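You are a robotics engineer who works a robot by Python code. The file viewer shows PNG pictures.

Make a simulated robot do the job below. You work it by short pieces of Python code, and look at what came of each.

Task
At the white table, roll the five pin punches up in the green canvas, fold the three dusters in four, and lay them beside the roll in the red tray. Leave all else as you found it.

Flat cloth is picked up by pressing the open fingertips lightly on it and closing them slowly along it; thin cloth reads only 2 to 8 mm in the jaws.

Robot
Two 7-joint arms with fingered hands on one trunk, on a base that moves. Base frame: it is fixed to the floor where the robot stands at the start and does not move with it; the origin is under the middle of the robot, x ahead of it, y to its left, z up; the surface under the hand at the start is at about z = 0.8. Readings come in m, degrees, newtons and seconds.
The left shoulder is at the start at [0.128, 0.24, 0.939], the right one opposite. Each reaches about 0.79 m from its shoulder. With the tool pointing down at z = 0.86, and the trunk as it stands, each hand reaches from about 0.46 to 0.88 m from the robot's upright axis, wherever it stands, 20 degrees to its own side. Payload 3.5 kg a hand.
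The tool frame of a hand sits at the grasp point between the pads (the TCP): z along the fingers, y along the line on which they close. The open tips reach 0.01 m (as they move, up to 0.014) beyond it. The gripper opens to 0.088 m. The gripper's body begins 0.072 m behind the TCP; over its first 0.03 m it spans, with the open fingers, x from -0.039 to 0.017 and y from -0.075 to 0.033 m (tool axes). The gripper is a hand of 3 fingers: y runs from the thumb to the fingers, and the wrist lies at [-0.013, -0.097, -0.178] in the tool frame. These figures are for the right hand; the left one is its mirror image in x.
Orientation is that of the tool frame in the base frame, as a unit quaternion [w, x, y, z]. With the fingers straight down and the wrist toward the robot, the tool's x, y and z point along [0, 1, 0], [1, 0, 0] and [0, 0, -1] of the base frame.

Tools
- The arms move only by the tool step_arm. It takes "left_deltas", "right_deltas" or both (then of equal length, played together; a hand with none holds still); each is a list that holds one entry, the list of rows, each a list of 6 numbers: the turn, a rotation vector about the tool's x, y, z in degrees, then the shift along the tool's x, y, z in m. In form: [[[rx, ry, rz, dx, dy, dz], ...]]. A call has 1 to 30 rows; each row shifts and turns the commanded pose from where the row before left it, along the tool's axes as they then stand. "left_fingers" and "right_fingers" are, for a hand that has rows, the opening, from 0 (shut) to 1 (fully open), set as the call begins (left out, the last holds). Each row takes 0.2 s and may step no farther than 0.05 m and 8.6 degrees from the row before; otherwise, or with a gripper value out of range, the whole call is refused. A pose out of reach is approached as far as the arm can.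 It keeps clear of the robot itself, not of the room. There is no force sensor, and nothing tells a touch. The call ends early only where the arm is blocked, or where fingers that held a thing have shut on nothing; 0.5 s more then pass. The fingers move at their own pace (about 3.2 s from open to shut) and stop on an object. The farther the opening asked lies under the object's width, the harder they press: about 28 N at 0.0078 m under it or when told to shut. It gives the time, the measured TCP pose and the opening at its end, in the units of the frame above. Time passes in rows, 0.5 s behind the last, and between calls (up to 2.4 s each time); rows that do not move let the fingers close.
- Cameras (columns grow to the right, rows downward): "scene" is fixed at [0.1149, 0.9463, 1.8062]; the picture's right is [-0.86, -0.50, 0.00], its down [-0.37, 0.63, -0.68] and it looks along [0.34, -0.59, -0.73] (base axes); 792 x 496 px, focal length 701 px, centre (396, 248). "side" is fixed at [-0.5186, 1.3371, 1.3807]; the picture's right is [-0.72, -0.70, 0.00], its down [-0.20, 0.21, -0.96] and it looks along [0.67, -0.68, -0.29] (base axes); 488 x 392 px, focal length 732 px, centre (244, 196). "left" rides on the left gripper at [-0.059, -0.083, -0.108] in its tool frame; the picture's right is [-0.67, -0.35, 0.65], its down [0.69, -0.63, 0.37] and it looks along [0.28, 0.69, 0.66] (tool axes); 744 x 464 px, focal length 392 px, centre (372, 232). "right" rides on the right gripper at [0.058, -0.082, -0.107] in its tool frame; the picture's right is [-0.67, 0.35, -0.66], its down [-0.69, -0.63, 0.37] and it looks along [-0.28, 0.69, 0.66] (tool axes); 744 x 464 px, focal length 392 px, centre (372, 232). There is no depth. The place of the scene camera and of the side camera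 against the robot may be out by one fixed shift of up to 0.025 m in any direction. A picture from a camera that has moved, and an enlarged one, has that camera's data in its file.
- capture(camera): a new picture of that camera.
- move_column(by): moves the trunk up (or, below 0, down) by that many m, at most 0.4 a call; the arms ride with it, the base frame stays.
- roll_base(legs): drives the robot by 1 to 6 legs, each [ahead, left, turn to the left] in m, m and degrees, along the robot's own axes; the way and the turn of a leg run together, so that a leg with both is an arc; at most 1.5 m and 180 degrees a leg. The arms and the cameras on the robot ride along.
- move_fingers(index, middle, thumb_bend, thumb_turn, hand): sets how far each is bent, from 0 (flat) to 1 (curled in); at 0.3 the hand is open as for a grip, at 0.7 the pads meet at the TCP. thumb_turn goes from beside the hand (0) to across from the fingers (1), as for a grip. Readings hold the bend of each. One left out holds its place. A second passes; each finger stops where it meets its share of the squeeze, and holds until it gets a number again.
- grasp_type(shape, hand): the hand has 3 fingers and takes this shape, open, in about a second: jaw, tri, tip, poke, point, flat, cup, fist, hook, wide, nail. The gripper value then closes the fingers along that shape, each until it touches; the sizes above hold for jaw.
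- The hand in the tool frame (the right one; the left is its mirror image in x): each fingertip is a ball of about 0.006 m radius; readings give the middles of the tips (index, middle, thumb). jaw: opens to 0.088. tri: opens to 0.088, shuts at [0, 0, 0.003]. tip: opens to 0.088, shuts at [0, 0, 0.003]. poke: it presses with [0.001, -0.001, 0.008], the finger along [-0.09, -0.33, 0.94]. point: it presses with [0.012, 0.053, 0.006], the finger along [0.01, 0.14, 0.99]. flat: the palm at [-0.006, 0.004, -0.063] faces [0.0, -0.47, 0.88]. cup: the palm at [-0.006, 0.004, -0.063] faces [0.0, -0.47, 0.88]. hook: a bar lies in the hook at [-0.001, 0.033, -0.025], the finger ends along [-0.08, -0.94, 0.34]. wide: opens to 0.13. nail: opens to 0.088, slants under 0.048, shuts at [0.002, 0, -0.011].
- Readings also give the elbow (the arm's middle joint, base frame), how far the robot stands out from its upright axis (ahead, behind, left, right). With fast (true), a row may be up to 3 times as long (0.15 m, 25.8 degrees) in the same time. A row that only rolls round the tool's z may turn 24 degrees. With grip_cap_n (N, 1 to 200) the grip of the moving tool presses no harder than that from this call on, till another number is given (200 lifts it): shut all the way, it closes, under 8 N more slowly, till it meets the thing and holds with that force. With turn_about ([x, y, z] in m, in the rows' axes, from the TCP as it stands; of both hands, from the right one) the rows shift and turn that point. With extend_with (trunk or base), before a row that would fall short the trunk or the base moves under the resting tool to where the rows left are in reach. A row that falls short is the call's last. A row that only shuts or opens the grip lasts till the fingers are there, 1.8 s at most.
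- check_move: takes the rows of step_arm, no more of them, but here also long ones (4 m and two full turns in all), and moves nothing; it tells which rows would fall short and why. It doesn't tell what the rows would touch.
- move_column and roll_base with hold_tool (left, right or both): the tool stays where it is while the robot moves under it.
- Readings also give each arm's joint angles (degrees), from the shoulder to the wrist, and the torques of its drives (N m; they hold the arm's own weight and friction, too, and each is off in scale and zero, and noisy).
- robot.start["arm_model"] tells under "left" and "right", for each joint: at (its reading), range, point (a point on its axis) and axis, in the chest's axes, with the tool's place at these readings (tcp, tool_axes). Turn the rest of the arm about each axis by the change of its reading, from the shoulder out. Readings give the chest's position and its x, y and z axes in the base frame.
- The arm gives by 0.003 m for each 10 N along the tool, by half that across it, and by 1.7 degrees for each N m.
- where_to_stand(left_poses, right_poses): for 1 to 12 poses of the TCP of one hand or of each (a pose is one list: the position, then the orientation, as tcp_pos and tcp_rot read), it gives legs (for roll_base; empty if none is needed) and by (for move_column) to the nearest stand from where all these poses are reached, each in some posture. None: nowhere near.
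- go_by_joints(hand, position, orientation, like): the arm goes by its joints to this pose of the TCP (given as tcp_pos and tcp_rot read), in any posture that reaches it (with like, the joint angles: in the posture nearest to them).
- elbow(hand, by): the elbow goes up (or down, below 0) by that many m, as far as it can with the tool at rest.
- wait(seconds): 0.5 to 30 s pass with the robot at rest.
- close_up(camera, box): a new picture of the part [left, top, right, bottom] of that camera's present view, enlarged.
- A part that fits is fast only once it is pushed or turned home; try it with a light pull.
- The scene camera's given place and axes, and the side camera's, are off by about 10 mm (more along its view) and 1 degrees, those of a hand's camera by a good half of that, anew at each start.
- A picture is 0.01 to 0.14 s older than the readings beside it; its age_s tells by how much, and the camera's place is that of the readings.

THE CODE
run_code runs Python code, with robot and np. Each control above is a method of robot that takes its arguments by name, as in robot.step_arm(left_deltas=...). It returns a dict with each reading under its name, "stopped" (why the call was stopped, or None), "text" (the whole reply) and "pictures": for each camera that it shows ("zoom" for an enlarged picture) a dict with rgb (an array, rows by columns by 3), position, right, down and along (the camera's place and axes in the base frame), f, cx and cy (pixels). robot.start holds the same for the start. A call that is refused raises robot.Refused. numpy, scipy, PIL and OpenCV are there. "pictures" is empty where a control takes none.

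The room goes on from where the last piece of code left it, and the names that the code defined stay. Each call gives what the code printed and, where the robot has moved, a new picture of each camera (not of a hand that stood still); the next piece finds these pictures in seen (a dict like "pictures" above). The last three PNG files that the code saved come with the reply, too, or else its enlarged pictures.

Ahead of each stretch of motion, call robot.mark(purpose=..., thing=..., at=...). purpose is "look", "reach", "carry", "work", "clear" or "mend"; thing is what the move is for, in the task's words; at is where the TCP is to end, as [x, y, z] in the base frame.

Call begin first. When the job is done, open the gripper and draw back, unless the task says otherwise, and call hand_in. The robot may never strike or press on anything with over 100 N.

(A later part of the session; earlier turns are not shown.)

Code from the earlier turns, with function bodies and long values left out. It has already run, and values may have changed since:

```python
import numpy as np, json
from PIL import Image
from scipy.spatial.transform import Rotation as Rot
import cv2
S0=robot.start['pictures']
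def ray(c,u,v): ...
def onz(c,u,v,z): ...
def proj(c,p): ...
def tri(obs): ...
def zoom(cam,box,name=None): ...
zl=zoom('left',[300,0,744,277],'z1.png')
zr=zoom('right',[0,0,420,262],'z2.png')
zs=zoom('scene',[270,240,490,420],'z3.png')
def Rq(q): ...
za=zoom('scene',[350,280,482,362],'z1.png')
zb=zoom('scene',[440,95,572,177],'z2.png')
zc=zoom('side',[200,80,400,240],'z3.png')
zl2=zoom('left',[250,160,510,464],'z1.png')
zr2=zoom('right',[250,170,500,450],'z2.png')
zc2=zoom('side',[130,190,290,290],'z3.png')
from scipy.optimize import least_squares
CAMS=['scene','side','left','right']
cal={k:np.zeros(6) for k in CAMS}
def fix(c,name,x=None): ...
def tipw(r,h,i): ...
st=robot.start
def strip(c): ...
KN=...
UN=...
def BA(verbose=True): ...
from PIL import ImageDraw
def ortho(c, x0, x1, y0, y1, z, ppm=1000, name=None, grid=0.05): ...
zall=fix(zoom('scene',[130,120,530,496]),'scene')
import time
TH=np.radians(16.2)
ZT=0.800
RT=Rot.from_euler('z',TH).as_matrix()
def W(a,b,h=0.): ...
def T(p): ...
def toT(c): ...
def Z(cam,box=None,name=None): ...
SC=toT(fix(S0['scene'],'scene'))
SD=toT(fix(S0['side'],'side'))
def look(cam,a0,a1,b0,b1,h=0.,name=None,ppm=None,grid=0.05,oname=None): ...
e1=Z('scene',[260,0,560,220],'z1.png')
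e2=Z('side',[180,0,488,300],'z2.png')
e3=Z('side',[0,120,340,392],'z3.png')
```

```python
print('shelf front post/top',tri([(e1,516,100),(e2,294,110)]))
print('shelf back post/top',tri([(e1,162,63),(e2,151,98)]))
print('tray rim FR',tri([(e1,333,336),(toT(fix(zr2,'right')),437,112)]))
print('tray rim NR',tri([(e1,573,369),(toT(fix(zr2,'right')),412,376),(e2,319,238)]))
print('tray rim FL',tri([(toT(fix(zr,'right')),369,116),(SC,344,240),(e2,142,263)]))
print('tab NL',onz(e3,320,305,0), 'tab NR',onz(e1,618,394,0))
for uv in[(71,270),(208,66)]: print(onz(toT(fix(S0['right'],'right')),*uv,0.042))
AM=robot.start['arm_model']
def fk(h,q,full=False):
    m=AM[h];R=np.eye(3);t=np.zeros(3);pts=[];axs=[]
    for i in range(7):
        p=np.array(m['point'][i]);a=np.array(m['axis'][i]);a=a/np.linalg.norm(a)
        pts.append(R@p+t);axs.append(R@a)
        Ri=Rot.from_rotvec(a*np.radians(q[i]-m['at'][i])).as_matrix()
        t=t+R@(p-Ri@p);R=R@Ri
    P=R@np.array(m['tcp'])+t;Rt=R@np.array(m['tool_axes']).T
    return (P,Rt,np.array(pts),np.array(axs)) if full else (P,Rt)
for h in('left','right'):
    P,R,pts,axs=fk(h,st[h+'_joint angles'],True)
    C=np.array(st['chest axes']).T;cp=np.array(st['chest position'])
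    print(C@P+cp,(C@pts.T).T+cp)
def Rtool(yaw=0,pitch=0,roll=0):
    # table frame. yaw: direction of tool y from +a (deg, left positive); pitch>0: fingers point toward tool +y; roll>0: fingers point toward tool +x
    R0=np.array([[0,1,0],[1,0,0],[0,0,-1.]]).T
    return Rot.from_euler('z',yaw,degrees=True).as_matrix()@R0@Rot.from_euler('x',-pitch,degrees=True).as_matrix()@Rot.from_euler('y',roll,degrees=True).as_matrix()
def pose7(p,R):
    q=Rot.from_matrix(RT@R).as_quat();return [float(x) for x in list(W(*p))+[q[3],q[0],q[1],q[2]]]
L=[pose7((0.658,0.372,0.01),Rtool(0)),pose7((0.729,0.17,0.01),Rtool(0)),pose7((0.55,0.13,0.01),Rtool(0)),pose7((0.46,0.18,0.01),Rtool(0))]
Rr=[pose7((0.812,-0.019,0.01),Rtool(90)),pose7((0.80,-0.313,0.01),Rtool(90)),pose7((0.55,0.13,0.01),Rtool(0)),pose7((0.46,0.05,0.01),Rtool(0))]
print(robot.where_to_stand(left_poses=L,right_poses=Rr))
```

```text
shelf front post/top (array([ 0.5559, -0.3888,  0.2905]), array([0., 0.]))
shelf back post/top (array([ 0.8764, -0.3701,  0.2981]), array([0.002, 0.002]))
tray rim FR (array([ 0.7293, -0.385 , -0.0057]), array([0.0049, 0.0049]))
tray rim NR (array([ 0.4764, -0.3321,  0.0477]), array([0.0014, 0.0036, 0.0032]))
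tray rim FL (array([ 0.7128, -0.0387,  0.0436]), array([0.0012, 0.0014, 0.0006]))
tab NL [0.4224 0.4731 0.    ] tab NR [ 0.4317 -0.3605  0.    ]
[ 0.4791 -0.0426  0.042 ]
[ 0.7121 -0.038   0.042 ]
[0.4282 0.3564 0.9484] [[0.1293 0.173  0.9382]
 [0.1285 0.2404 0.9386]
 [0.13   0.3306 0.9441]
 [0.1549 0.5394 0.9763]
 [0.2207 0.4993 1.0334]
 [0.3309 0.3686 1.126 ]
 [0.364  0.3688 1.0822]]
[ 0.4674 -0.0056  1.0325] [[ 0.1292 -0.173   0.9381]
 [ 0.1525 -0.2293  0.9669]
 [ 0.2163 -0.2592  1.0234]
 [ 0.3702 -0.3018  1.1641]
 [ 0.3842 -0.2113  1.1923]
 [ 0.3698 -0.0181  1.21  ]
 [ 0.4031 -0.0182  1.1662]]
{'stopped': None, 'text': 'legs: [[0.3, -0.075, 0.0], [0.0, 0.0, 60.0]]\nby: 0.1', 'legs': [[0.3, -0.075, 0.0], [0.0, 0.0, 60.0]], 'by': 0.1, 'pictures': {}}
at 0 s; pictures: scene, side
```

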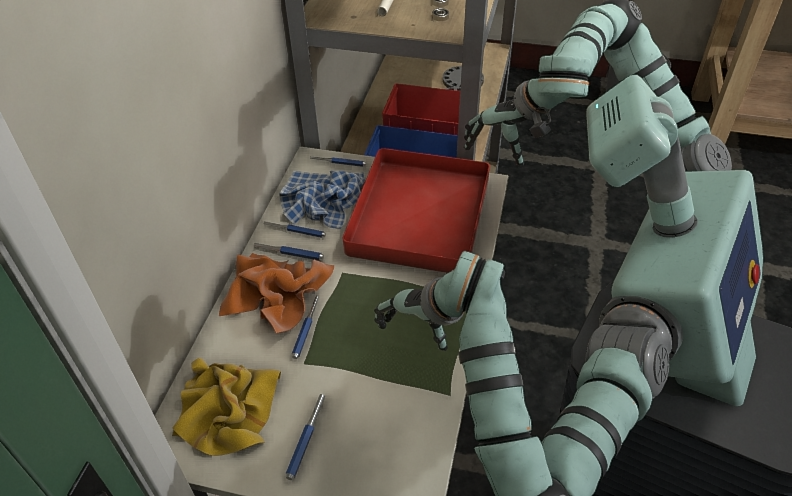

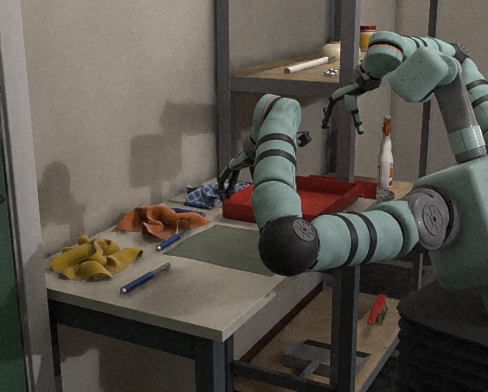

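```python
def rodr(a,t):
    K=np.array([[0,-a[2],a[1]],[a[2],0,-a[0]],[-a[1],a[0],0]]);return np.eye(3)+np.sin(t)*K+(1-np.cos(t))*K@K
AMn={h:dict(p=np.array(AM[h]['point']),a=np.array(AM[h]['axis'])/np.linalg.norm(AM[h]['axis'],axis=1)[:,None],at=np.array(AM[h]['at']),rg=np.array(AM[h]['range']),tcp=np.array(AM[h]['tcp']),ax=Rot.from_matrix(np.array(AM[h]['tool_axes']).T).as_matrix()) for h in('left','right')}
def fk(h,q,full=False):
    m=AMn[h];R=np.eye(3);t=np.zeros(3);pts=[];axs=[]
    for i in range(7):
        p=m['p'][i];a=m['a'][i]
        pts.append(R@p+t);axs.append(R@a)
        Ri=rodr(a,np.radians(q[i]-m['at'][i]))
        t=t+R@(p-Ri@p);R=R@Ri
    P=R@m['tcp']+t;Rt=R@m['ax']
    return (P,Rt,np.array(pts),np.array(axs)) if full else (P,Rt)
def ik(h,P,R,q0,it=60,ns=0.3):
    rg=AMn[h]['rg'];q=np.array(q0,float);mid=rg.mean(1);half=(rg[:,1]-rg[:,0])/2
    for k in range(it):
        p,Rt,pts,axs=fk(h,q,True)
        e=np.r_[P-p,0.25*Rot.from_matrix(R@Rt.T).as_rotvec()]
        J=np.r_[np.cross(axs,p-pts).T,0.25*axs.T]
        Jp=J.T@np.linalg.inv(J@J.T+1e-4*np.eye(6))
        g=-((q-mid)/half)**5*(ns if k<it-8 else 0)
        dq=Jp@e+(np.eye(7)-np.linalg.pinv(J)@J)@g
        dq*=min(1,0.3/np.abs(dq).max()) if np.abs(dq).max()>0 else 1
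        q=np.clip(q+np.degrees(dq),rg[:,0],rg[:,1])
    p,Rt,pts,axs=fk(h,q,True)
    err=np.linalg.norm(P-p)+0.25*np.linalg.norm(Rot.from_matrix(R@Rt.T).as_rotvec())
    return q,err,np.min(np.minimum(q-rg[:,0],rg[:,1]-q)),pts
C0=np.array(st['chest axes']).T;cp0=np.array(st['chest position'])
def test(stand,h,p,R,q0=None):
    a,b,hd,up=stand;Rz=Rot.from_euler('z',hd,degrees=True).as_matrix()
    C=Rz@C0;cp=Rz@cp0+[a,b,up-ZT]
    q,err,m,pts=ik(h,C.T@(np.array(p)-cp),C.T@R,st[h+'_joint angles'] if q0 is None else q0)
    return q,err,m,C@pts[3]+cp
tests=[('left','P1',(0.658,0.372,.01),Rtool(0)),('left','P2',(0.729,0.17,.01),Rtool(0)),('left','put',(0.55,0.13,.02),Rtool(0)),('left','edge',(0.46,0.18,.01),Rtool(0)),('left','edge-45',(0.46,0.2,.01),Rtool(-45)),
('left','rollA',(0.55,0.15,.02),Rtool(0,30)),('left','rollB',(0.6,0.15,.02),Rtool(0,-45)),('left','ycorner',(0.87,0.40,.02),Rtool(0,20)),('left','hi',(0.55,0.35,.3),Rtool(0)),
('right','P3',(0.812,-0.019,.01),Rtool(90,0,0)),('right','P3t',(0.812,-0.019,.01),Rtool(90,0,25)),('right','P5a',(0.80,-0.313,.01),Rtool(-90,0,0)),('right','P5b',(0.80,-0.313,.01),Rtool(-90,0,-25)),('right','P5c',(0.80,-0.313,.01),Rtool(90,-15,25)),
('right','put',(0.55,0.13,.02),Rtool(0)),('right','edge',(0.46,0.05,.01),Rtool(0)),('right','rollA',(0.55,0.08,.02),Rtool(0,30)),('right','rollB',(0.6,0.08,.02),Rtool(0,-45)),('right','tray',(0.6,-0.29,.03),Rtool(0)),('right','yc',(0.74,0.26,.01),Rtool(30,15))]
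for stand in[(0.05,0.08,0,0),(0.05,0.08,0,0.15),(0.12,0.08,0,0.15),(0.12,0.08,0,0.25)]:
    print(stand)
    for h,n,p,R in tests:
        q,err,m,el=test(stand,h,p,R);print('  ',h,n,'err %.3f m %.0f'%(err,m),np.round(q).astype(int),np.round(el,2))
print(tri([(SC,580,378),(SD,398,305)]))
```

```text
(0.05, 0.08, 0, 0)
   left P1 err 0.000 m 13 [-29 134  47 107  95 -49  72] [0.33 0.53 0.29]
   left P2 err 0.218 m 0 [-51 147  78  87  94 -69  92] [0.4  0.48 0.25]
   left put err 0.133 m 0 [-40 147  79 123  97 -86 128] [0.39 0.47 0.29]
   left edge err 0.044 m 0 [-31 147  75 144  98 -88 142] [0.37 0.47 0.31]
   left edge-45 err 0.001 m 0 [-24 132  58 144  88 -44  67] [0.32 0.53 0.3 ]
   left rollA err 0.159 m 0 [ -53  147   80  141   73 -123  164] [0.4  0.48 0.25]
   left rollB err 0.236 m 0 [ -51  147   83   79  151 -103   86] [0.4  0.48 0.25]
   left ycorner err 0.152 m 0 [-59 147  65  54  96 -24  44] [0.4  0.49 0.22]
   left hi err 0.000 m 17 [   1  130   67   95  144 -109   77] [0.27 0.53 0.33]
   right P3 err 0.582 m 1 [ 112   36  -70   23  -78   97 -171] [ 0.51 -0.18  0.17]
   right P3t err 0.634 m 0 [ 111   30  -71   10  -74  125 -172] [ 0.51 -0.16  0.16]
   right P5a err 0.000 m 24 [ 120   42 -115   26 -123  107 -118] [ 0.5  -0.21  0.2 ]
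   right P5b err 0.086 m 24 [ 122   41 -123   27 -123  122 -138] [ 0.5 -0.2  0.2]
   right P5c err 0.781 m 10 [ 103   59  -70   24  -74  134 -162] [ 0.47 -0.31  0.16]
   right put err 0.000 m 27 [ 143   36  -99  114 -130   89  -93] [ 0.47 -0.15  0.31]
   right edge err 0.000 m 2 [ 144   46  -97  142 -137   98  -81] [ 0.46 -0.2   0.32]
   right rollA err 0.000 m 4 [ 159   25 -122  134 -160  100  -59] [ 0.42 -0.08  0.37]
   right rollB err 0.000 m 20 [ 129   37  -94   74  -94  104 -152] [ 0.5  -0.17  0.24]
   right tray err 0.000 m 19 [  87  111  -62  121 -116   62 -153] [ 0.25 -0.44  0.24]
   right yc err 0.000 m 37 [ 133   16 -106   62 -119   42 -124] [ 0.49 -0.06  0.23]
(0.05, 0.08, 0, 0.15)
   left P1 err 0.000 m 2 [-52 145  45 102  56 -33 101] [0.39 0.5  0.39]
   left P2 err 0.303 m 0 [-66 147  75  89  70 -60 106] [0.41 0.5  0.35]
   left put err 0.237 m 0 [-66 147  77 124  70 -91 143] [0.41 0.5  0.35]
   left edge err 0.163 m 0 [ -66  147   71  142   65 -102  158] [0.41 0.5  0.35]
   left edge-45 err 0.005 m 0 [-55 147  52 138  30 -44 103] [0.4  0.49 0.38]
   left rollA err 0.322 m 0 [ -66  147   70  136   58 -138  172] [0.41 0.5  0.35]
   left rollB err 0.295 m 0 [-64 147  77  82 133 -81  80] [0.41 0.5  0.36]
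   left ycorner err 0.288 m 0 [-66 147  55  52  28 -10 114] [0.4  0.5  0.34]
   left hi err 0.000 m 22 [  0 119  53 122 121 -87  81] [0.26 0.57 0.43]
   right P3 err 0.625 m 0 [ 100   28  -68   14  -76   89 -172] [ 0.5  -0.16  0.25]
   right P3t err 0.696 m 5 [ 101   32  -68   19  -67  110 -167] [ 0.5  -0.18  0.25]
   right P5a err 0.007 m 15 [ 103   35 -110   17 -120   92 -107] [ 0.5  -0.2   0.25]
   right P5b err 0.095 m 0 [ 102   26 -120    2 -116  114 -139] [ 0.5  -0.16  0.23]
   right P5c err 0.833 m 7 [  99   56  -71   24  -68  121 -165] [ 0.47 -0.3   0.29]
   right put err 0.000 m 21 [ 135   21 -117  111 -143   76  -70] [ 0.49 -0.09  0.4 ]
   right edge err 0.000 m 7 [ 138   23 -124  136 -157   85  -49] [ 0.48 -0.09  0.41]
   right rollA err 0.000 m 2 [ 149   -6 -140  122 -162   94  -29] [0.42 0.05 0.41]
   right rollB err 0.000 m 27 [ 114   31  -98   72  -97   87 -145] [ 0.51 -0.16  0.31]
   right tray err 0.000 m 22 [  74  101  -73  120 -142   45 -127] [ 0.29 -0.44  0.34]
   right yc err 0.000 m 28 [ 117    6 -112   51 -136   33 -106] [ 0.49 -0.04  0.29]
(0.12, 0.08, 0, 0.15)
   left P1 err 0.000 m 10 [-47 137  39 119  44 -41 115] [0.43 0.53 0.4 ]
   left P2 err 0.229 m 0 [-66 147  75 103  66 -68 118] [0.48 0.5  0.35]
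   left put err 0.248 m 0 [ -66  147   77  137   74 -106  160] [0.48 0.5  0.35]
   left edge err 0.285 m 0 [ -66  147   70  144   75 -123  172] [0.48 0.5  0.35]
   left edge-45 err 0.144 m 0 [ 26  53 -33 144  59 -99  60] [0.31 0.54 0.09]
   left rollA err 0.403 m 0 [ -66  147   67  144   92 -160  172] [0.47 0.5  0.35]
   left rollB err 0.224 m 0 [-63 147  76  97 128 -77  89] [0.48 0.49 0.36]
   left ycorner err 0.113 m 0 [-66 147  56  72  18 -22 126] [0.47 0.5  0.35]
   left hi err 0.000 m 10 [  -3  109   67  134  130 -103   93] [0.31 0.6  0.39]
   right P3 err 0.604 m 0 [ 100   25  -66   12  -83   89 -172] [ 0.57 -0.15  0.24]
   right P3t err 0.593 m 2 [  97   31  -70   22  -75  106 -170] [ 0.57 -0.18  0.23]
   right P5a err 0.000 m 33 [ 111   56 -114   64 -127   94  -82] [ 0.54 -0.29  0.32]
   right P5b err 0.018 m 0 [ 100   27 -120    2 -120  118 -141] [ 0.57 -0.17  0.22]
   right P5c err 0.765 m 0 [  95   48  -84    9  -82  132 -172] [ 0.55 -0.27  0.25]
   right put err 0.000 m 20 [ 139   15 -116  121 -144   81  -58] [ 0.54 -0.05  0.41]
   right edge err 0.000 m 1 [ 145    8 -122  143 -154   89  -32] [ 0.52 -0.01  0.42]
   right rollA err 0.000 m 7 [ 153  -14 -133  128 -157  103  -25] [0.45 0.08 0.4 ]
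   right rollB err 0.000 m 44 [ 115   37  -98   92 -101   82 -128] [ 0.58 -0.19  0.32]
   right tray err 0.000 m 11 [  52  112  -58  133 -152   41 -113] [ 0.32 -0.44  0.38]
   right yc err 0.000 m 10 [ 122   11 -114   74 -154   47  -89] [ 0.56 -0.05  0.32]
(0.12, 0.08, 0, 0.25)
   left P1 err 0.000 m 30 [ 32  63 -29 114  45 -70  73] [0.34 0.57 0.23]
   left P2 err 0.343 m 0 [-66 147  64  99  50 -61 132] [0.47 0.5  0.45]
   left put err 0.368 m 0 [ -66  147   63  132   57 -103  171] [0.47 0.5  0.45]
   left edge err 0.366 m 0 [ -66  147   60  144   64 -127  172] [0.47 0.5  0.45]
   left edge-45 err 0.000 m 3 [ 13  45 -37 141  38 -77  37] [0.24 0.52 0.16]
   left rollA err 0.512 m 0 [ -66  147   59  140   91 -162  172] [0.47 0.5  0.45]
   left rollB err 0.308 m 0 [-66 147  68  93 117 -62  86] [0.47 0.5  0.45]
   left ycorner err 0.297 m 0 [-66 147  46  67  -9 -30 166] [0.47 0.51 0.44]
   left hi err 0.016 m 0 [-13 105  57 144 105 -87  94] [0.3  0.61 0.47]
   right P3 err 0.611 m 0 [  91   24  -65   15  -79   80 -172] [ 0.56 -0.16  0.29]
   right P3t err 0.664 m 0 [  93   23  -72   10  -73  107 -172] [ 0.56 -0.15  0.3 ]
   right P5a err 0.000 m 35 [  98   46 -112   50 -124   84  -78] [ 0.55 -0.26  0.35]
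   right P5b err 0.047 m 17 [  95   32 -116   19 -117  105 -120] [ 0.56 -0.2   0.31]
   right P5c err 0.729 m 0 [  85   54  -75   28  -74  109 -172] [ 0.52 -0.31  0.32]
   right put err 0.000 m 13 [ 130    3 -128  110 -151   76  -47] [ 0.54 -0.01  0.44]
   right edge err 0.000 m 2 [ 133   -7 -136  129 -162   87  -22] [0.51 0.03 0.43]
   right rollA err 0.002 m 0 [ 133  -23 -145  113 -163  107  -25] [0.46 0.09 0.4 ]
   right rollB err 0.000 m 45 [ 105   30 -102   83 -104   73 -127] [ 0.58 -0.17  0.36]
   right tray err 0.006 m 0 [  16   85  -25  121 -164   49 -127] [ 0.3  -0.46  0.34]
   right yc err 0.000 m 1 [ 109    2 -118   58 -163   41  -82] [ 0.55 -0.03  0.34]
(array([ 0.2335,  0.0932, -0.0707]), array([0.0006, 0.0006]))
at 0 s; pictures: none, as the robot has not moved
```

```python
def ik(h,P,R,q0,it=80,ns=0.2):
    rg=AMn[h]['rg'];q=np.array(q0,float);mid=rg.mean(1);half=(rg[:,1]-rg[:,0])/2
    for k in range(it):
        p,Rt,pts,axs=fk(h,q,True)
        e=np.r_[P-p,0.25*Rot.from_matrix(R@Rt.T).as_rotvec()]
        J=np.r_[np.cross(axs,p-pts).T,0.25*axs.T]
        g=-((q-mid)/half)**7*(ns if k<it-8 else 0)
        free=np.ones(7,bool)
        for _ in range(3):
            Jf=J*free
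            dq=Jf.T@np.linalg.solve(Jf@Jf.T+(1e-4+0.05*e@e)*np.eye(6),e)+((np.eye(7)-np.linalg.pinv(Jf)@Jf)@g)*free
            bad=((q<=rg[:,0]+1e-6)&(dq<0))|((q>=rg[:,1]-1e-6)&(dq>0))
            if not bad.any(): break
            free&=~bad
        mx=np.abs(dq).max()
        if mx>0.3: dq*=0.3/mx
        q=np.clip(q+np.degrees(dq),rg[:,0],rg[:,1])
        if mx<2e-4 and k>3: break
    p,Rt,pts,axs=fk(h,q,True)
    err=np.linalg.norm(P-p)+0.25*np.linalg.norm(Rot.from_matrix(R@Rt.T).as_rotvec())
    return q,err,np.min(np.minimum(q-rg[:,0],rg[:,1]-q)),pts
seedsR=[[150,50,-74,108,-124,119,-130],[20,70,-20,100,-120,100,-80],[60,60,-40,80,-100,90,-100],[30,40,20,90,-60,90,-100],[90,90,-60,90,-120,60,-130],[30,60,0,80,120,-90,60],[100,50,-70,80,40,-100,40],[60,60,-40,80,0,-90,100],[60,60,-40,80,-30,90,100]]
def seeds(h):
    return seedsR if h=='right' else [[s[0],s[1],-s[2],s[3],-s[4],-s[5],-s[6]] for s in seedsR]
print(np.round(fk('left',[30,60,20,80,100,-90,100])[0],3),np.round(fk('right',[30,60,-20,80,-100,90,-100])[0],3))
def alltest(stand,h,p,R):
    out=[]
    for s in seeds(h):
        q,err,m,el=test(stand,h,p,R,s)
        if err<0.002 and not any(np.abs(q-o[0]).max()<15 for o in out): out.append((q,m,el))
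    return sorted(out,key=lambda o:-o[1])
t0=time.time()
for stand in[(0.08,0.08,0,0.12)]:
    print(stand)
    for h,n,p,R in tests:
        print(h,n)
        for q,m,el in alltest(stand,h,p,R)[:3]: print('     m %.0f'%(m),np.round(q).astype(int),np.round(el,2))
print(time.time()-t0)
```

```text
[ 0.563  0.493 -0.019] [ 0.527 -0.303 -0.209]
(0.08, 0.08, 0, 0.12)
left P1
     m 26 [  40   31    8  118   65 -120   56] [0.34 0.45 0.01]
     m 26 [ 42  63 -15 118  70 -93  72] [0.34 0.56 0.13]
     m 22 [  50   -1   31  119   45 -131   28] [ 0.37  0.29 -0.01]
left P2
     m 46 [  78   41  -49   98   65 -102   94] [0.49 0.43 0.14]
     m 42 [  63   19  -20   98   49 -117   76] [0.44 0.35 0.05]
     m 27 [  60    4   -6   97   35 -118   60] [0.42 0.29 0.03]
left put
     m 11 [  97   47  -80  133   82 -121  148] [0.51 0.42 0.22]
     m 11 [ 136   40 -120  133 -153   81  -68] [0.51 0.34 0.4 ]
     m 10 [  36  -13  -23  131   25 -142   68] [ 0.28  0.22 -0.02]
left edge
left edge-45
left rollA
     m 5 [ 24  11 -41 139 -10 -99  68] [ 0.24  0.35 -0.04]
     m 4 [  51   35  -62  140  104  131 -159] [0.38 0.43 0.03]
left rollB
     m 38 [  99   46  -73   92  126 -108  101] [0.52 0.41 0.24]
     m 31 [ 114   48  -95   92 -101   88 -141] [0.52 0.4  0.31]
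left ycorner
     m 66 [ 63  43 -13  72  44 -58  35] [0.44 0.47 0.1 ]
     m 44 [ 64  21  18  72  33 -68  12] [0.45 0.38 0.06]
     m 34 [ 68  11  34  72  25 -71  -1] [0.46 0.33 0.06]
left hi
     m 20 [ 28 119  33 124 131 -93  82] [0.27 0.57 0.41]
     m 19 [  41  124   17  125  -98   85 -152] [0.25 0.56 0.43]
     m 15 [ 102  103  -35  129  133 -111   94] [0.32 0.59 0.37]
right P3
right P3t
right P5a
     m 41 [  83   18   27   47   -4 -120  114] [ 0.51 -0.17  0.14]
     m 36 [  81   27    5   46   25 -128  127] [ 0.5  -0.21  0.14]
     m 35 [ 111   49 -112   47 -124   96  -94] [ 0.52 -0.26  0.28]
right P5b
right P5c
right put
     m 24 [ 140   22 -114  117 -140   79  -67] [ 0.51 -0.08  0.4 ]
     m 17 [ 112   28  -89  118   87 -114  155] [ 0.54 -0.15  0.27]
     m 7 [  45  -16  -34  115   24 -143   86] [ 0.31 -0.03 -0.  ]
right edge
     m 4 [  17  -16  -43  140    7 -137   66] [ 0.19 -0.05 -0.02]
     m 2 [ 145   21 -121  142 -152   86  -45] [ 0.5  -0.07  0.42]
right rollA
     m 15 [  35    6  -51  129  -10 -110   81] [ 0.29 -0.15 -0.04]
     m 6 [ 157   -6 -135  128 -158   96  -27] [0.42 0.05 0.41]
     m 4 [  44   13  -57  129   97  123 -168] [ 0.34 -0.18 -0.02]
right rollB
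     m 38 [ 103   35  -75   83  126 -107  104] [ 0.53 -0.19  0.24]
     m 34 [ 117   36  -95   83  -99   88 -138] [ 0.54 -0.18  0.3 ]
right tray
     m 21 [ -9 123   6 123  59 -32  87] [ 0.31 -0.41  0.39]
     m 20 [ 17  76   7 124  77 -81  62] [ 0.26 -0.45  0.18]
     m 19 [ 21 103 -13 125  70 -51  72] [ 0.28 -0.45  0.31]
right yc
     m 37 [111  14 -91  66  53 -52  89] [ 0.53 -0.08  0.24]
     m 30 [ 89   7 -55  65  38 -67  65] [ 0.5  -0.08  0.14]
     m 22 [ 124   11 -114   66 -142   39  -97] [ 0.52 -0.05  0.3 ]
3.2490358352661133
at 0 s; pictures: none, as the robot has not moved
```

```python
seedsA=[[40,50,-20,100,60,-90,70],[80,40,-50,100,70,-100,90],[10,90,20,110,90,-80,70]]
def seeds(h): return seedsA
def best(stand,h,p,R,sd=seedsA):
    o=[]
    for s in sd:
        q,err,m,el=test(stand,h,p,R,s)
        if err<0.002 and el[2]>0.09: o.append((m,q,el))
    return max(o,key=lambda x:x[0]) if o else None
for stand in[(0.03,0.12,0,0.0),(0.06,0.12,0,0.12),(0.08,0.12,0,0.22),(0.10,0.12,0,0.32)]:
    print(stand)
    for h,yaw,bs in(('left',-30,(0.42,0.3,0.15)),('right',30,(0.2,0.05,-0.1,-0.28))):
        for b in bs:
            row=[]
            for hh in(0.01,0.28):
              for a in(0.45,0.5,0.55,0.62,0.7,0.78,0.85):
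                o=best(stand,h,(a,b,hh),Rtool(yaw));row.append('%3d'%o[0] if o else '  -')
              row.append(' |')
            print('  ',h[0],'%5.2f'%b,''.join(row))
    for n,h,p,R in[('P3','right',(0.812,-0.019,.01),Rtool(90,0,-25)),('P3l','left',(0.812,-0.019,.01),Rtool(-90,0,25)),('P4','right',(0.82,-0.08,.01),Rtool(90,0,-25)),('P5','right',(0.80,-0.313,.01),Rtool(-90,0,25)),('P5v','right',(0.80,-0.313,.01),Rtool(-90,0,10)),('P5c','right',(0.80,-0.313,.01),Rtool(90,-15,-25))]:
        o=best(stand,h,p,R);o2=best(stand,h,p,R,[[110,40,-100,60,-120,90,-100],[60,40,-20,60,-100,90,-140]])
        print('  ',n,(round(o[0]),np.round(o[1]),np.round(o[2],2)) if o else None,(round(o2[0]),np.round(o2[1])) if o2 else None)
```

```text
(0.03, 0.12, 0, 0.0)
   l  0.42   3 12 20 34 55 59  - |  5 10 16 23 36  -  - |
   l  0.30   -  2 12 28 49 66 20 | 11 17 22 29 40  -  - |
   l  0.15   0  9 19 34 55 54  - | 21 26 31 37 39  -  - |
   r  0.20  17 24 33 48 48 34  - | 22 26 29 33 25  -  - |
   r  0.05   0  5 15 31 52 59  - | 18 24 29 36 41  -  - |
   r -0.10   -  4 14 29 50 65 16 |  9 15 20 27 38  -  - |
   r -0.28  16 24 33 47 53 42  - |  2  6 11 20 34  -  - |
   P3 (44, array([ 95.,  36., -26.,  46., 105., -91., -53.]), array([ 0.48, -0.18,  0.1 ])) (7, array([ 132.,   40., -140.,   46., -152.,  -57.,  -95.]))
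   P3l None None
   P4 (35, array([ 96.,  38., -20.,  37., 106., -96., -61.]), array([ 0.48, -0.19,  0.11])) (10, array([ 127.,   44., -137.,   38., -151.,  -67.,  -95.]))
   P5 None (33, array([ 122.,   63., -112.,   60., -131.,   83.,  -75.]))
   P5v (30, array([ 101.,   45.,  -38.,   32.,   60., -115.,  130.]), array([ 0.47, -0.21,  0.14])) (30, array([ 118.,   50., -111.,   32., -123.,   94., -106.]))
   P5c None None
(0.06, 0.12, 0, 0.12)
   l  0.42   0  7 16 29 48 69 33 | 13 20 27 34 42 52  - |
   l  0.30   -  -  8 23 43 67 43 |  7 15 19 31 48 56 24 |
   l  0.15   -  6 15 30 49 54 29 |  8 15 23 37 56 55  - |
   r  0.20  16 22 30 44 45 37  - | 23 30 38 45 49 34  - |
   r  0.05   -  2 12 27 46 60 37 |  6 11 20 34 54 57  - |
   r -0.10   -  0 10 24 44 68 42 |  8 15 25 32 46 55 21 |
   r -0.28  13 20 29 41 60 54  - | 15 20 23 29 37 41  - |
   P3 (56, array([ 81.,  39., -36.,  58., 105., -73., -59.]), array([ 0.48, -0.21,  0.16])) (8, array([ 124.,   41., -139.,   58., -147.,  -40., -116.]))
   P3l None None
   P4 (50, array([ 80.,  41., -27.,  52., 107., -80., -66.]), array([ 0.47, -0.23,  0.16])) (9, array([ 120.,   46., -138.,   52., -148.,  -48., -115.]))
   P5 None (29, array([ 111.,   63., -115.,   68., -135.,   73.,  -56.]))
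   P5v (47, array([  78.,   29.,    8.,   49.,   18., -113.,  121.]), array([ 0.47, -0.19,  0.13])) (36, array([ 109.,   55., -111.,   50., -125.,   84.,  -84.]))
   P5c (27, array([ 82.,  52., -19.,  29., 106., -95., -89.]), array([ 0.46, -0.27,  0.2 ])) (9, array([ 109.,   56., -138.,   30., -154.,  -71., -115.]))
(0.08, 0.12, 0, 0.22)
   l  0.42   6 13 21 33 52 66 29 |  -  6 14 26 43 59 47 |
   l  0.30   -  6 14 28 46 69 41 |  -  0 10 19 37 60 55 |
   l  0.15   7 14 21 34 53 52 24 |  -  2 11 25 43 62 45 |
   r  0.20  23 29 36 45 42 34  - | 12 19 26 39 54 45  - |
   r  0.05   3 10 18 31 50 57 33 |  -  3  7 21 40 63 50 |
   r -0.10   0  7 15 29 47 70 39 |  -  0  9 20 38 61 54 |
   r -0.28  20 26 33 45 63 51  - | 12 19 27 39 46 55 18 |
   P3 (52, array([ 75.,  37., -42.,  54., 104., -60., -70.]), array([ 0.48, -0.21,  0.22])) (12, array([ 111.,   38., -135.,   54., -143.,  -34., -129.]))
   P3l None None
   P4 (46, array([ 72.,  38., -31.,  48., 107., -68., -78.]), array([ 0.48, -0.22,  0.22])) (13, array([ 107.,   42., -134.,   48., -145.,  -43., -127.]))
   P5 (47, array([ 58.,  24.,  11.,  63.,   5., -91., 124.]), array([ 0.43, -0.19,  0.14])) (26, array([ 101.,   57., -117.,   64., -138.,   65.,  -43.]))
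   P5v (43, array([  69.,   27.,    6.,   45.,   12., -100.,  122.]), array([ 0.47, -0.19,  0.19])) (36, array([  99.,   50., -111.,   46., -125.,   75.,  -74.]))
   P5c (23, array([  75.,   47.,  -20.,   25.,  104.,  -83., -101.]), array([ 0.47, -0.27,  0.26])) (12, array([  96.,   52., -135.,   25., -150.,  -65., -124.]))
(0.1, 0.12, 0, 0.32)
   l  0.42  21 26 32 44 61 55  - |  -  0  7 19 36 57 59 |
   l  0.30  14 20 27 39 56 62 18 |  -  -  - 12 30 52 66 |
   l  0.15  22 27 34 45 54 46  - |  -  -  5 19 37 58 52 |
   r  0.20  36 40 41 40 37 22  - |  8 14 21 33 51 45 35 |
   r  0.05  18 24 30 42 59 52  - |  -  -  1 15 33 55 58 |
   r -0.10  15 21 28 39 57 61 12 |  -  -  - 13 31 53 65 |
   r -0.28  33 38 44 56 67 36  - |  6 12 20 32 48 61 42 |
   P3 (37, array([ 70.,  27., -38.,  39., 105., -53., -90.]), array([ 0.49, -0.17,  0.28])) (17, array([  96.,   30., -130.,   39., -141.,  -35., -135.]))
   P3l None None
   P4 (27, array([  70.,   27.,  -25.,   29.,  105.,  -62., -100.]), array([ 0.49, -0.18,  0.29])) (18, array([  91.,   32., -129.,   29., -142.,  -47., -131.]))
   P5 (43, array([ 56.,  20.,  11.,  49.,  -8., -72., 126.]), array([ 0.44, -0.18,  0.23])) (27, array([  89.,   46., -118.,   49., -137.,   56.,  -35.]))
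   P5v (23, array([ 72.,  31., -29.,  25.,  30., -78., 132.]), array([ 0.5 , -0.19,  0.3 ])) (24, array([  86.,   37., -108.,   26., -122.,   64.,  -74.]))
   P5c None None
at 0 s; pictures: none, as the robot has not moved
```

```python
state={}
def upd(r):
    for k,v in r.items():
        if k not in('pictures','text'): state[k]=v
    return r
upd(robot.start)
def cur(h): return T(state[h+'_tcp_pos']),RT.T@Rq(state[h+'_tcp_rot'])
def delta(p0,R0,p1,R1):
    return [float(x) for x in np.r_[np.degrees(Rot.from_matrix(R0.T@R1).as_rotvec()),R0.T@(np.array(p1)-p0)]]
p0,R0=cur('left')
for d in[(0.3,0,0),(0.42,0,0),(0.5,0,0),(0.3,0,0.4),(0.38,0,0.4),(0.2,0,0.55),(0.3,0,0.55),(-0.08,0,-0.13)]:
    p1=p0+RT.T@np.array(d)
    r=robot.check_move(left_deltas=[[delta(p0,R0,p1,R0)]]);print(d,r['text'])
    print('    ',robot.where_to_stand(left_poses=[pose7(p1,R0)])['text'].replace('\n',' '))
```

```text
(0.3, 0, 0) every row is in reach
left fingertips at the last pose, as now bent (base frame): [[0.78, 0.351, 0.945], [0.781, 0.365, 0.944], [0.681, 0.356, 0.946]]
     legs: [[0.075, 0.075, 0.0]] by: 0.0
(0.42, 0, 0) left hand would fall short: row 1 (row 1: the arm is stretched; short by 0.049 m and 0.0 degrees; no clear posture reaches the last pose from here; it does with the base 0.1 m ahead and 0.0 to the left; it does with the tool turned by [0.0, -30.0, 0.0] degrees about the base axes; with extend_with the robot looks for a place from which the rows are in reach)
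left fingertips at the last pose, as now bent (base frame): [[0.9, 0.351, 0.946], [0.901, 0.365, 0.945], [0.801, 0.356, 0.947]]
     legs: [[0.225, 0.0, 0.0]] by: 0.0
(0.5, 0, 0) left hand would fall short: row 1 (row 1: the arm is stretched; short by 0.13 m and 0.0 degrees; no clear posture reaches the last pose from here; it does with the base 0.2 m ahead and 0.0 to the left; with extend_with the robot looks for a place from which the rows are in reach)
left fingertips at the last pose, as now bent (base frame): [[0.98, 0.351, 0.946], [0.981, 0.365, 0.945], [0.881, 0.356, 0.947]]
     legs: [[0.3, 0.075, 0.0]] by: 0.1
(0.3, 0, 0.4) left hand would fall short: row 1 (row 1: the arm is stretched; short by 0.164 m and 0.0 degrees; no clear posture reaches the last pose from here; it does with the base 0.2 m ahead and 0.0 to the left and the trunk moved by 0.15; with extend_with the robot looks for a place from which the rows are in reach)
left fingertips at the last pose, as now bent (base frame): [[0.779, 0.351, 1.345], [0.78, 0.365, 1.344], [0.68, 0.356, 1.346]]
     legs: [[0.225, 0.075, 0.0], [0.0, 0.0, -15.0]] by: 0.2
(0.38, 0, 0.4) left hand would fall short: row 1 (row 1: the arm is stretched; short by 0.219 m and 0.0 degrees; no clear posture reaches the last pose from here; it does with the base 0.2 m ahead and 0.0 to the left and the trunk moved by 0.3; with extend_with the robot looks for a place from which the rows are in reach)
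left fingertips at the last pose, as now bent (base frame): [[0.859, 0.351, 1.346], [0.86, 0.365, 1.345], [0.76, 0.356, 1.347]]
     legs: [[0.15, 0.075, 0.0], [0.0, 0.0, -30.0]] by: 0.4
(0.2, 0, 0.55) left hand would fall short: row 1 (row 1: the arm is stretched; short by 0.232 m and 1.0 degrees; the last pose is in reach with the trunk moved by 0.4 m; with extend_with the robot looks for a place from which the rows are in reach)
left fingertips at the last pose, as now bent (base frame): [[0.679, 0.351, 1.495], [0.68, 0.365, 1.494], [0.58, 0.356, 1.496]]
     legs: [[0.225, -0.075, 0.0]] by: 0.4
(0.3, 0, 0.55) left hand would fall short: row 1 (row 1: the arm is stretched; short by 0.285 m and 0.0 degrees; no clear posture reaches the last pose from here; it does with the base 0.3 m ahead and 0.0 to the left and the trunk moved by 0.3; with extend_with the robot looks for a place from which the rows are in reach)
left fingertips at the last pose, as now bent (base frame): [[0.779, 0.351, 1.495], [0.78, 0.365, 1.494], [0.68, 0.356, 1.496]]
     legs: [[0.15, 0.075, 0.0], [0.0, 0.0, -30.0]] by: 0.4
(-0.08, 0, -0.13) left hand would fall short: row 1 (row 1: joint 4 at its end (1 is at the shoulder); short by 0.066 m and 0.0 degrees; the last pose is in reach with the trunk moved by 0.1 m; with extend_with the robot looks for a place from which the rows are in reach)
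left fingertips at the last pose, as now bent (base frame): [[0.4, 0.352, 0.815], [0.401, 0.366, 0.814], [0.301, 0.357, 0.816]]
     legs: [] by: 0.1
at 0 s; pictures: scene, side
```

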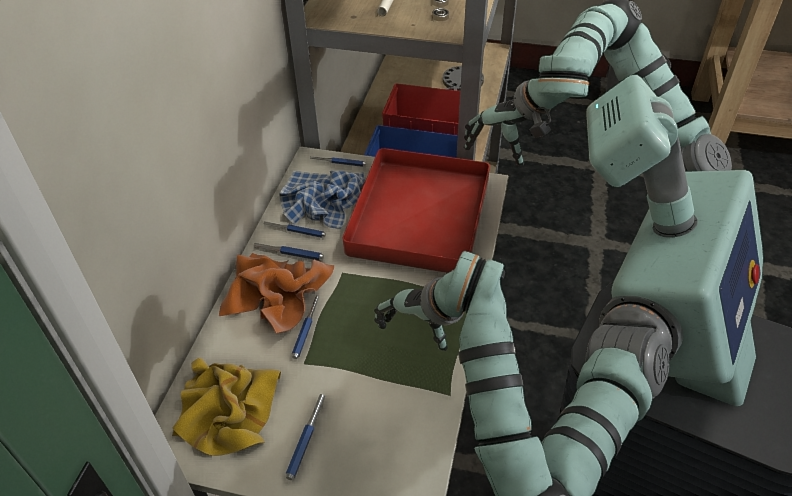

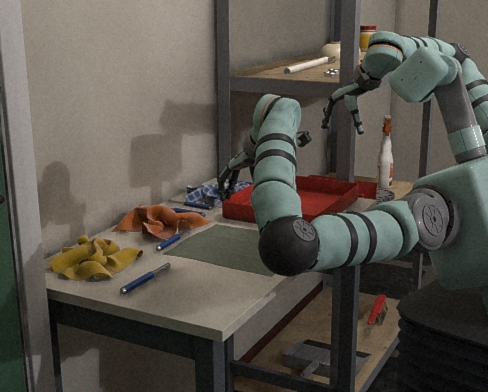

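```python
def test(stand,h,p,R,q0=None):
    a,b,hd,up=stand;Rz=Rot.from_euler('z',hd,degrees=True).as_matrix()
    if up>0: C=Rz;cp=np.array([a,b,0.9528+up-ZT])
    else: C=Rz@C0;cp=Rz@cp0+[a,b,-ZT]
    q,err,m,pts=ik(h,C.T@(np.array(p)-cp),C.T@R,st[h+'_joint angles'] if q0 is None else q0)
    return q,err,m,C@pts[3]+cp
def show(o): return (round(o[0]),np.round(o[1]).astype(int).tolist(),np.round(o[2],2).tolist()) if o else None
for stand in[(0.13,0.10,0,0.0),(0.15,0.10,0,0.0)]:
    print(stand)
    for n,h,p,R in[('P1','left',(0.658,0.372,.01),Rtool(0)),('P2','left',(0.729,0.17,.01),Rtool(0)),('putL','left',(0.55,0.14,.01),Rtool(0)),('putR','right',(0.55,0.14,.01),Rtool(0)),('P3','right',(0.812,-0.019,.01),Rtool(90)),('P3up','right',(0.812,-0.019,.08),Rtool(90)),('P4','right',(0.82,-0.08,.01),Rtool(90)),('P4up','right',(0.82,-0.08,.09),Rtool(90)),('P5','right',(0.80,-0.313,.01),Rtool(-90)),('P5up','right',(0.80,-0.313,.09),Rtool(-90))]:
        o=best(stand,h,p,R);o2=best(stand,h,p,R,[[110,40,-100,60,-120,90,-100],[60,40,-20,60,-100,90,-140]])
        print('  ',n,show(o),show(o2))
for stand in[(0.14,0.10,0,0.15),(0.14,0.10,0,0.25)]:
    print(stand)
    for h,yaw,bs in(('left',-30,(0.42,0.3,0.15)),('right',30,(0.2,0.05,-0.1,-0.28))):
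        for b in bs:
            row=[]
            for hh in(0.01,0.28):
              for a in(0.45,0.5,0.55,0.62,0.7,0.78,0.85):
                o=best(stand,h,(a,b,hh),Rtool(yaw));row.append('%3d'%o[0] if o else '  -')
              row.append(' |')
            print('  ',h[0],'%5.2f'%b,''.join(row))
```

```text
(0.13, 0.1, 0, 0.0)
   P1 (12, [56, 85, -17, 132, 94, -99, 90], [0.4, 0.61, 0.13]) (10, [90, 99, -60, 134, -135, 78, -135], [0.39, 0.61, 0.21])
   P2 (33, [105, 54, -66, 111, 91, -108, 115], [0.56, 0.46, 0.16]) (32, [135, 56, -104, 112, -132, 77, -109], [0.54, 0.44, 0.28])
   putL (2, [140, 49, -95, 142, 102, -100, 157], [0.54, 0.4, 0.31]) (2, [143, 49, -98, 142, -137, 96, -82], [0.54, 0.39, 0.32])
   putR (14, [145, 33, -96, 128, 106, -97, 158], [0.54, -0.11, 0.32]) (16, [146, 33, -96, 128, -132, 96, -81], [0.54, -0.11, 0.32])
   P3 (38, [93, 38, -27, 58, 126, -115, -18], [0.57, -0.21, 0.09]) (8, [137, 43, -139, 59, -154, -72, -70], [0.56, -0.18, 0.28])
   P3up (32, [101, 39, -27, 54, 132, -123, -11], [0.58, -0.2, 0.14]) (10, [142, 45, -137, 54, -154, -82, -61], [0.55, -0.18, 0.3])
   P4 (35, [92, 42, -24, 53, 129, -121, -22], [0.57, -0.23, 0.1]) (9, [134, 48, -138, 54, -154, -80, -71], [0.56, -0.21, 0.26])
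   P4up (26, [102, 44, -27, 48, 138, -129, -15], [0.57, -0.22, 0.15]) (11, [139, 49, -135, 48, -153, -92, -60], [0.55, -0.21, 0.29])
   P5 (18, [125, 68, -109, 72, 118, -114, 154], [0.52, -0.3, 0.24]) (31, [128, 67, -116, 72, -130, 109, -98], [0.52, -0.3, 0.25])
   P5up (20, [134, 68, -111, 68, 126, -122, 152], [0.51, -0.29, 0.28]) (29, [138, 67, -118, 67, -131, 118, -109], [0.51, -0.29, 0.29])
(0.15, 0.1, 0, 0.0)
   P1 (12, [-10, 122, 36, 132, 88, -62, 90], [0.38, 0.59, 0.28]) (6, [80, 101, -49, 138, -135, 80, -134], [0.39, 0.62, 0.21])
   P2 (28, [108, 55, -69, 116, 93, -107, 119], [0.58, 0.46, 0.18]) (28, [135, 57, -103, 116, -134, 79, -106], [0.56, 0.44, 0.29])
   putL None (0, [170, 38, -121, 144, -122, 65, -59], [0.48, 0.33, 0.42])
   putR (11, [148, 31, -96, 131, 108, -95, 161], [0.55, -0.1, 0.33]) (13, [146, 32, -94, 131, -132, 98, -78], [0.56, -0.1, 0.33])
   P3 None (6, [141, 46, -141, 67, -155, -67, -73], [0.57, -0.19, 0.29])
   P3up (29, [98, 43, -30, 63, 135, -120, -8], [0.59, -0.23, 0.13]) (8, [146, 48, -139, 64, -156, -76, -63], [0.56, -0.2, 0.32])
   P4 None (7, [138, 52, -140, 63, -156, -74, -73], [0.57, -0.23, 0.28])
   P4up (23, [99, 48, -29, 58, 141, -126, -11], [0.59, -0.25, 0.14]) (8, [144, 53, -137, 58, -156, -85, -62], [0.55, -0.23, 0.31])
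   P5 (15, [127, 72, -112, 79, 119, -113, 157], [0.53, -0.32, 0.25]) (31, [130, 71, -116, 79, -132, 111, -95], [0.53, -0.31, 0.26])
   P5up (17, [138, 71, -114, 75, 127, -122, 155], [0.52, -0.31, 0.29]) (28, [140, 71, -119, 75, -133, 119, -107], [0.52, -0.3, 0.29])
(0.14, 0.1, 0, 0.15)
   l  0.42   8 15 24 39 59 54  - | 11 19 26 39 48 53  - |
   l  0.30   -  7 17 32 52 63  - |  3 13 17 32 52 62  - |
   l  0.15   4 12 21 36 56 47  - |  3 11 21 36 57 52  - |
   r  0.20  26 33 39 38 33  -  - | 25 32 41 48 40  -  - |
   r  0.05   4 12 21 36 56 47  - |  3 12 21 36 57 52  - |
   r -0.10   -  7 16 31 52 63  - |  3 13 17 32 52 62  - |
   r -0.28  15 23 31 45 66 44  - | 19 26 32 38 45 43  - |
(0.14, 0.1, 0, 0.25)
   l  0.42  20 27 36 50 70 34  - |  3 11 20 34 54 60  - |
   l  0.30  12 20 29 43 63 47  - |  -  0 11 26 47 68 31 |
   l  0.15  17 25 33 48 51 38  - |  -  5 15 31 51 53  9 |
   r  0.20  33 35 35 33 26  -  - | 20 27 36 45 39 27  - |
   r  0.05  17 25 33 48 51 38  - |  -  5 15 31 51 53  9 |
   r -0.10  12 20 28 43 63 47  - |  -  0 11 26 47 68 31 |
   r -0.28  27 34 42 56 63  -  - | 11 19 27 41 56 52  - |
at 0 s; pictures: none, as the robot has not moved
```

```python
from scipy.spatial.transform import Slerp
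cmd={h:cur(h) for h in('left','right')}
def dense(start,wps,blend=0.03):
    # wps: list of (p,R[,speed]); gives dense samples with rounded corners and a time per sample (in rows)
    P=[np.array(start[0],float)]+[np.array(w[0],float) for w in wps];Rs=[start[1]]+[w[1] for w in wps]
    sp=[w[2] if len(w)>2 else 0.04 for w in wps]
    dur=[]
    for i in range(len(wps)):
        ang=np.degrees(np.linalg.norm(Rot.from_matrix(Rs[i].T@Rs[i+1]).as_rotvec()))
        dur.append(max(np.linalg.norm(P[i+1]-P[i])/sp[i],ang/7.0,0.3))
    return P,Rs,dur
def sample(P,Rs,dur,n,smooth):
    t=np.r_[0,np.cumsum(dur)];pad=smooth
    ts=np.linspace(-pad,t[-1]+pad,n+1)[1:]
    sl=Slerp(t,Rot.from_matrix(np.array(Rs)));P=np.array(P);out=[]
    for x in ts:
        xs=np.clip(x+np.linspace(-pad,pad,9),0,t[-1])
        p=np.array([np.interp(xs,t,P[:,k]).mean() for k in range(3)])
        out.append((p,sl(xs).mean().as_matrix()))
    out[-1]=(P[-1],Rs[-1]);return out
def plan(left=None,right=None,smooth=0.8):
    D={h:dense(cmd[h],w) for h,w in(('left',left),('right',right)) if w}
    if len(D)==2:
        dl,dr=D['left'][2],D['right'][2]
        if len(dl)==len(dr):
            d=list(np.maximum(dl,dr));D={h:(D[h][0],D[h][1],d) for h in D}
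        else:
            tot=max(sum(dl),sum(dr));D={h:(D[h][0],D[h][1],list(np.array(D[h][2])*tot/sum(D[h][2]))) for h in D}
    n=int(np.ceil(max(sum(D[h][2]) for h in D)+2*smooth))
    return {h:sample(*D[h],n,smooth) for h in D}
def rows_of(h,poses):
    p,R=cmd[h];rows=[]
    for p1,R1 in poses: rows.append(delta(p,R,p1,R1));p,R=p1,R1
    return rows
def ypr(R):
    M=np.array([[0,1,0],[1,0,0],[0,0,-1.]]).T.T
    e=Rot.from_matrix(R@M).as_euler('ZYX',degrees=True)
    return np.round([e[0],-e[1],e[2]],1)
def tips(h):
    p,R=cur(h);return np.array([p+R@np.array(t) for t in state[h+'_fingertips']])
def rep(hs=('left','right')):
    for h in hs:
        p,R=cur(h)
        print(h,'p',p,'ypr',ypr(R),'off',np.round((p-cmd[h][0])*1000,1),'w',state[h+'_gripper_width'],'el',np.round(T(state[h+'_elbow']),2),'q',np.round(state[h+'_joint angles']).astype(int))
        print('    tips',np.round(tips(h),4).tolist(),'bend',state[h+'_bend'])
def chk(left=None,right=None,smooth=0.8):
    pl=plan(left,right,smooth);kw={}
    for h in pl:
        ps=pl[h]
        if len(ps)>30: ps=[ps[int(i)] for i in np.linspace(0,len(ps)-1,30).round()]
        kw[h+'_deltas']=[rows_of(h,ps)]
    r=robot.check_move(**kw);print(len(pl[h]),'rows:',r['text']);return r
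def run(pl,lf=None,rf=None,cap=None,quiet=False,**kw):
    n=len(next(iter(pl.values())));k=int(np.ceil(n/30));cuts=np.linspace(0,n,k+1).round().astype(int)
    for i in range(k):
        a=dict(kw)
        for h in pl: a[h+'_deltas']=[rows_of(h,pl[h][cuts[i]:cuts[i+1]])]
        if i==0:
            if lf is not None: a['left_fingers']=float(lf)
            if rf is not None: a['right_fingers']=float(rf)
            if cap is not None: a['grip_cap_n']=cap
        r=upd(robot.step_arm(**a))
        for h in pl: cmd[h]=pl[h][cuts[i+1]-1]
        if r['stopped']:
            print('STOPPED',r['stopped']);rep(list(pl))
            for h in pl: cmd[h]=cur(h)
            raise RuntimeError('stopped')
    if not quiet: rep(list(pl))
    return r
def go(left=None,right=None,lf=None,rf=None,cap=None,smooth=0.8,quiet=False,**kw):
    return run(plan(left,right,smooth),lf,rf,cap,quiet,**kw)
def grip(lf=None,rf=None,cap=None,n=1,quiet=False):
    pl={h:[cmd[h]]*n for h,f in(('left',lf),('right',rf)) if f is not None}
    return run(pl,lf,rf,cap,quiet)
def mark(purpose,thing,p): robot.mark(purpose=purpose,thing=thing,at=[float(x) for x in W(*p)])
def op(w): return w/0.088
print(ypr(Rtool(20,10,0)),ypr(Rtool(20,0,15)),ypr(Rtool(20,10,15)))
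rep()
chk(left=[((0.658,0.368,0.06),Rtool(0)),((0.658,0.368,0.012),Rtool(0),0.015)])
print(W(0.658,0.368,0.012)+RT@Rtool(0)@np.array(st['left_fingertips'][0]))
chk(left=[((0.658,0.368,0.06),Rtool(0)),((0.658,0.368,0.012),Rtool(0),0.015),((0.64,0.35,0.07),Rtool(0)),((0.538,0.13,0.06),Rtool(0)),((0.538,0.13,0.013),Rtool(0)),((0.538,0.13,0.06),Rtool(0)),((0.729,0.168,0.06),Rtool(0)),((0.729,0.168,0.012),Rtool(0))])
```

```text
[20. 10.  0.] [20. -0. 15.] [20. 10. 15.]
left p [0.5149 0.2229 0.145 ] ypr [-16.   -0.2   0. ] off [0. 0. 0.] w 0.0878 el [0.3  0.47 0.18] q [  -2   94   68  129  132 -113   79]
    tips [[0.5612, 0.204, 0.1432], [0.5653, 0.2175, 0.1418], [0.4665, 0.2367, 0.1437]] bend [0.3, 0.3, 0.3, 0.97]
right p [ 0.4519 -0.1359  0.2294] ypr [-16.2  -0.   -0.2] off [0. 0. 0.] w 0.0878 el [ 0.27 -0.39  0.36] q [ 152   52  -74  109 -124  119 -130]
    tips [[0.5008, -0.1449, 0.2273], [0.4971, -0.1589, 0.2262], [0.4033, -0.1223, 0.2283]] bend [0.3, 0.3, 0.3, 0.97]
11 rows: every row is in reach
left fingertips at the last pose, as now bent (base frame): [[0.577, 0.545, 0.812], [0.574, 0.558, 0.811], [0.48, 0.522, 0.813]]
[0.5784 0.5456 0.8103]
27 rows: every row is in reach
left fingertips at the last pose, as now bent (base frame): [[0.701, 0.372, 0.813], [0.698, 0.386, 0.812], [0.604, 0.349, 0.813]]
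at 0 s; pictures: scene, side
```

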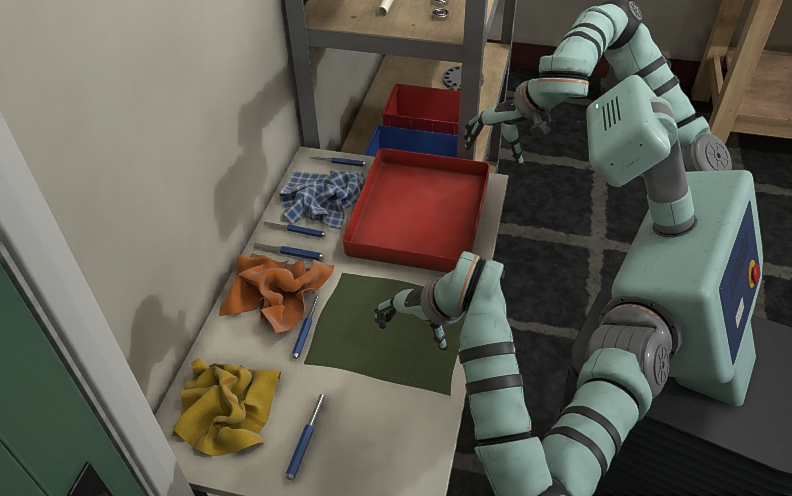

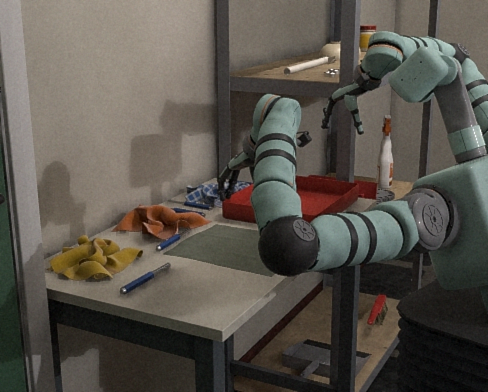

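```python
mark('reach','pin punch',(0.658,0.368,0.012))
r=go(left=[((0.658,0.368,0.055),Rtool(-1))],lf=op(0.036))
H1=Z('left');H1s=dict(state)
print([proj(H1,t) for t in tips('left')])
ortho(H1,0.58,0.78,0.22,0.48,0.007,4000,'z1.png',0.02)
```

```text
left p [0.6571 0.3667 0.0569] ypr [-1.2  0.   0.2] off [-0.9 -1.3  1.9] w 0.0365 el [0.3  0.48 0.14] q [  3  88  41 100 103 -91  52]
    tips [[0.681, 0.361, 0.0543], [0.6816, 0.3752, 0.0543], [0.6341, 0.3675, 0.0553]] bend [0.54, 0.54, 0.52, 1.0]
[array([358.2186, 262.6121]), array([335.5624, 284.6355]), array([392.0595, 370.5743])]
at 3 s; pictures: scene, left, side, z1.png
```

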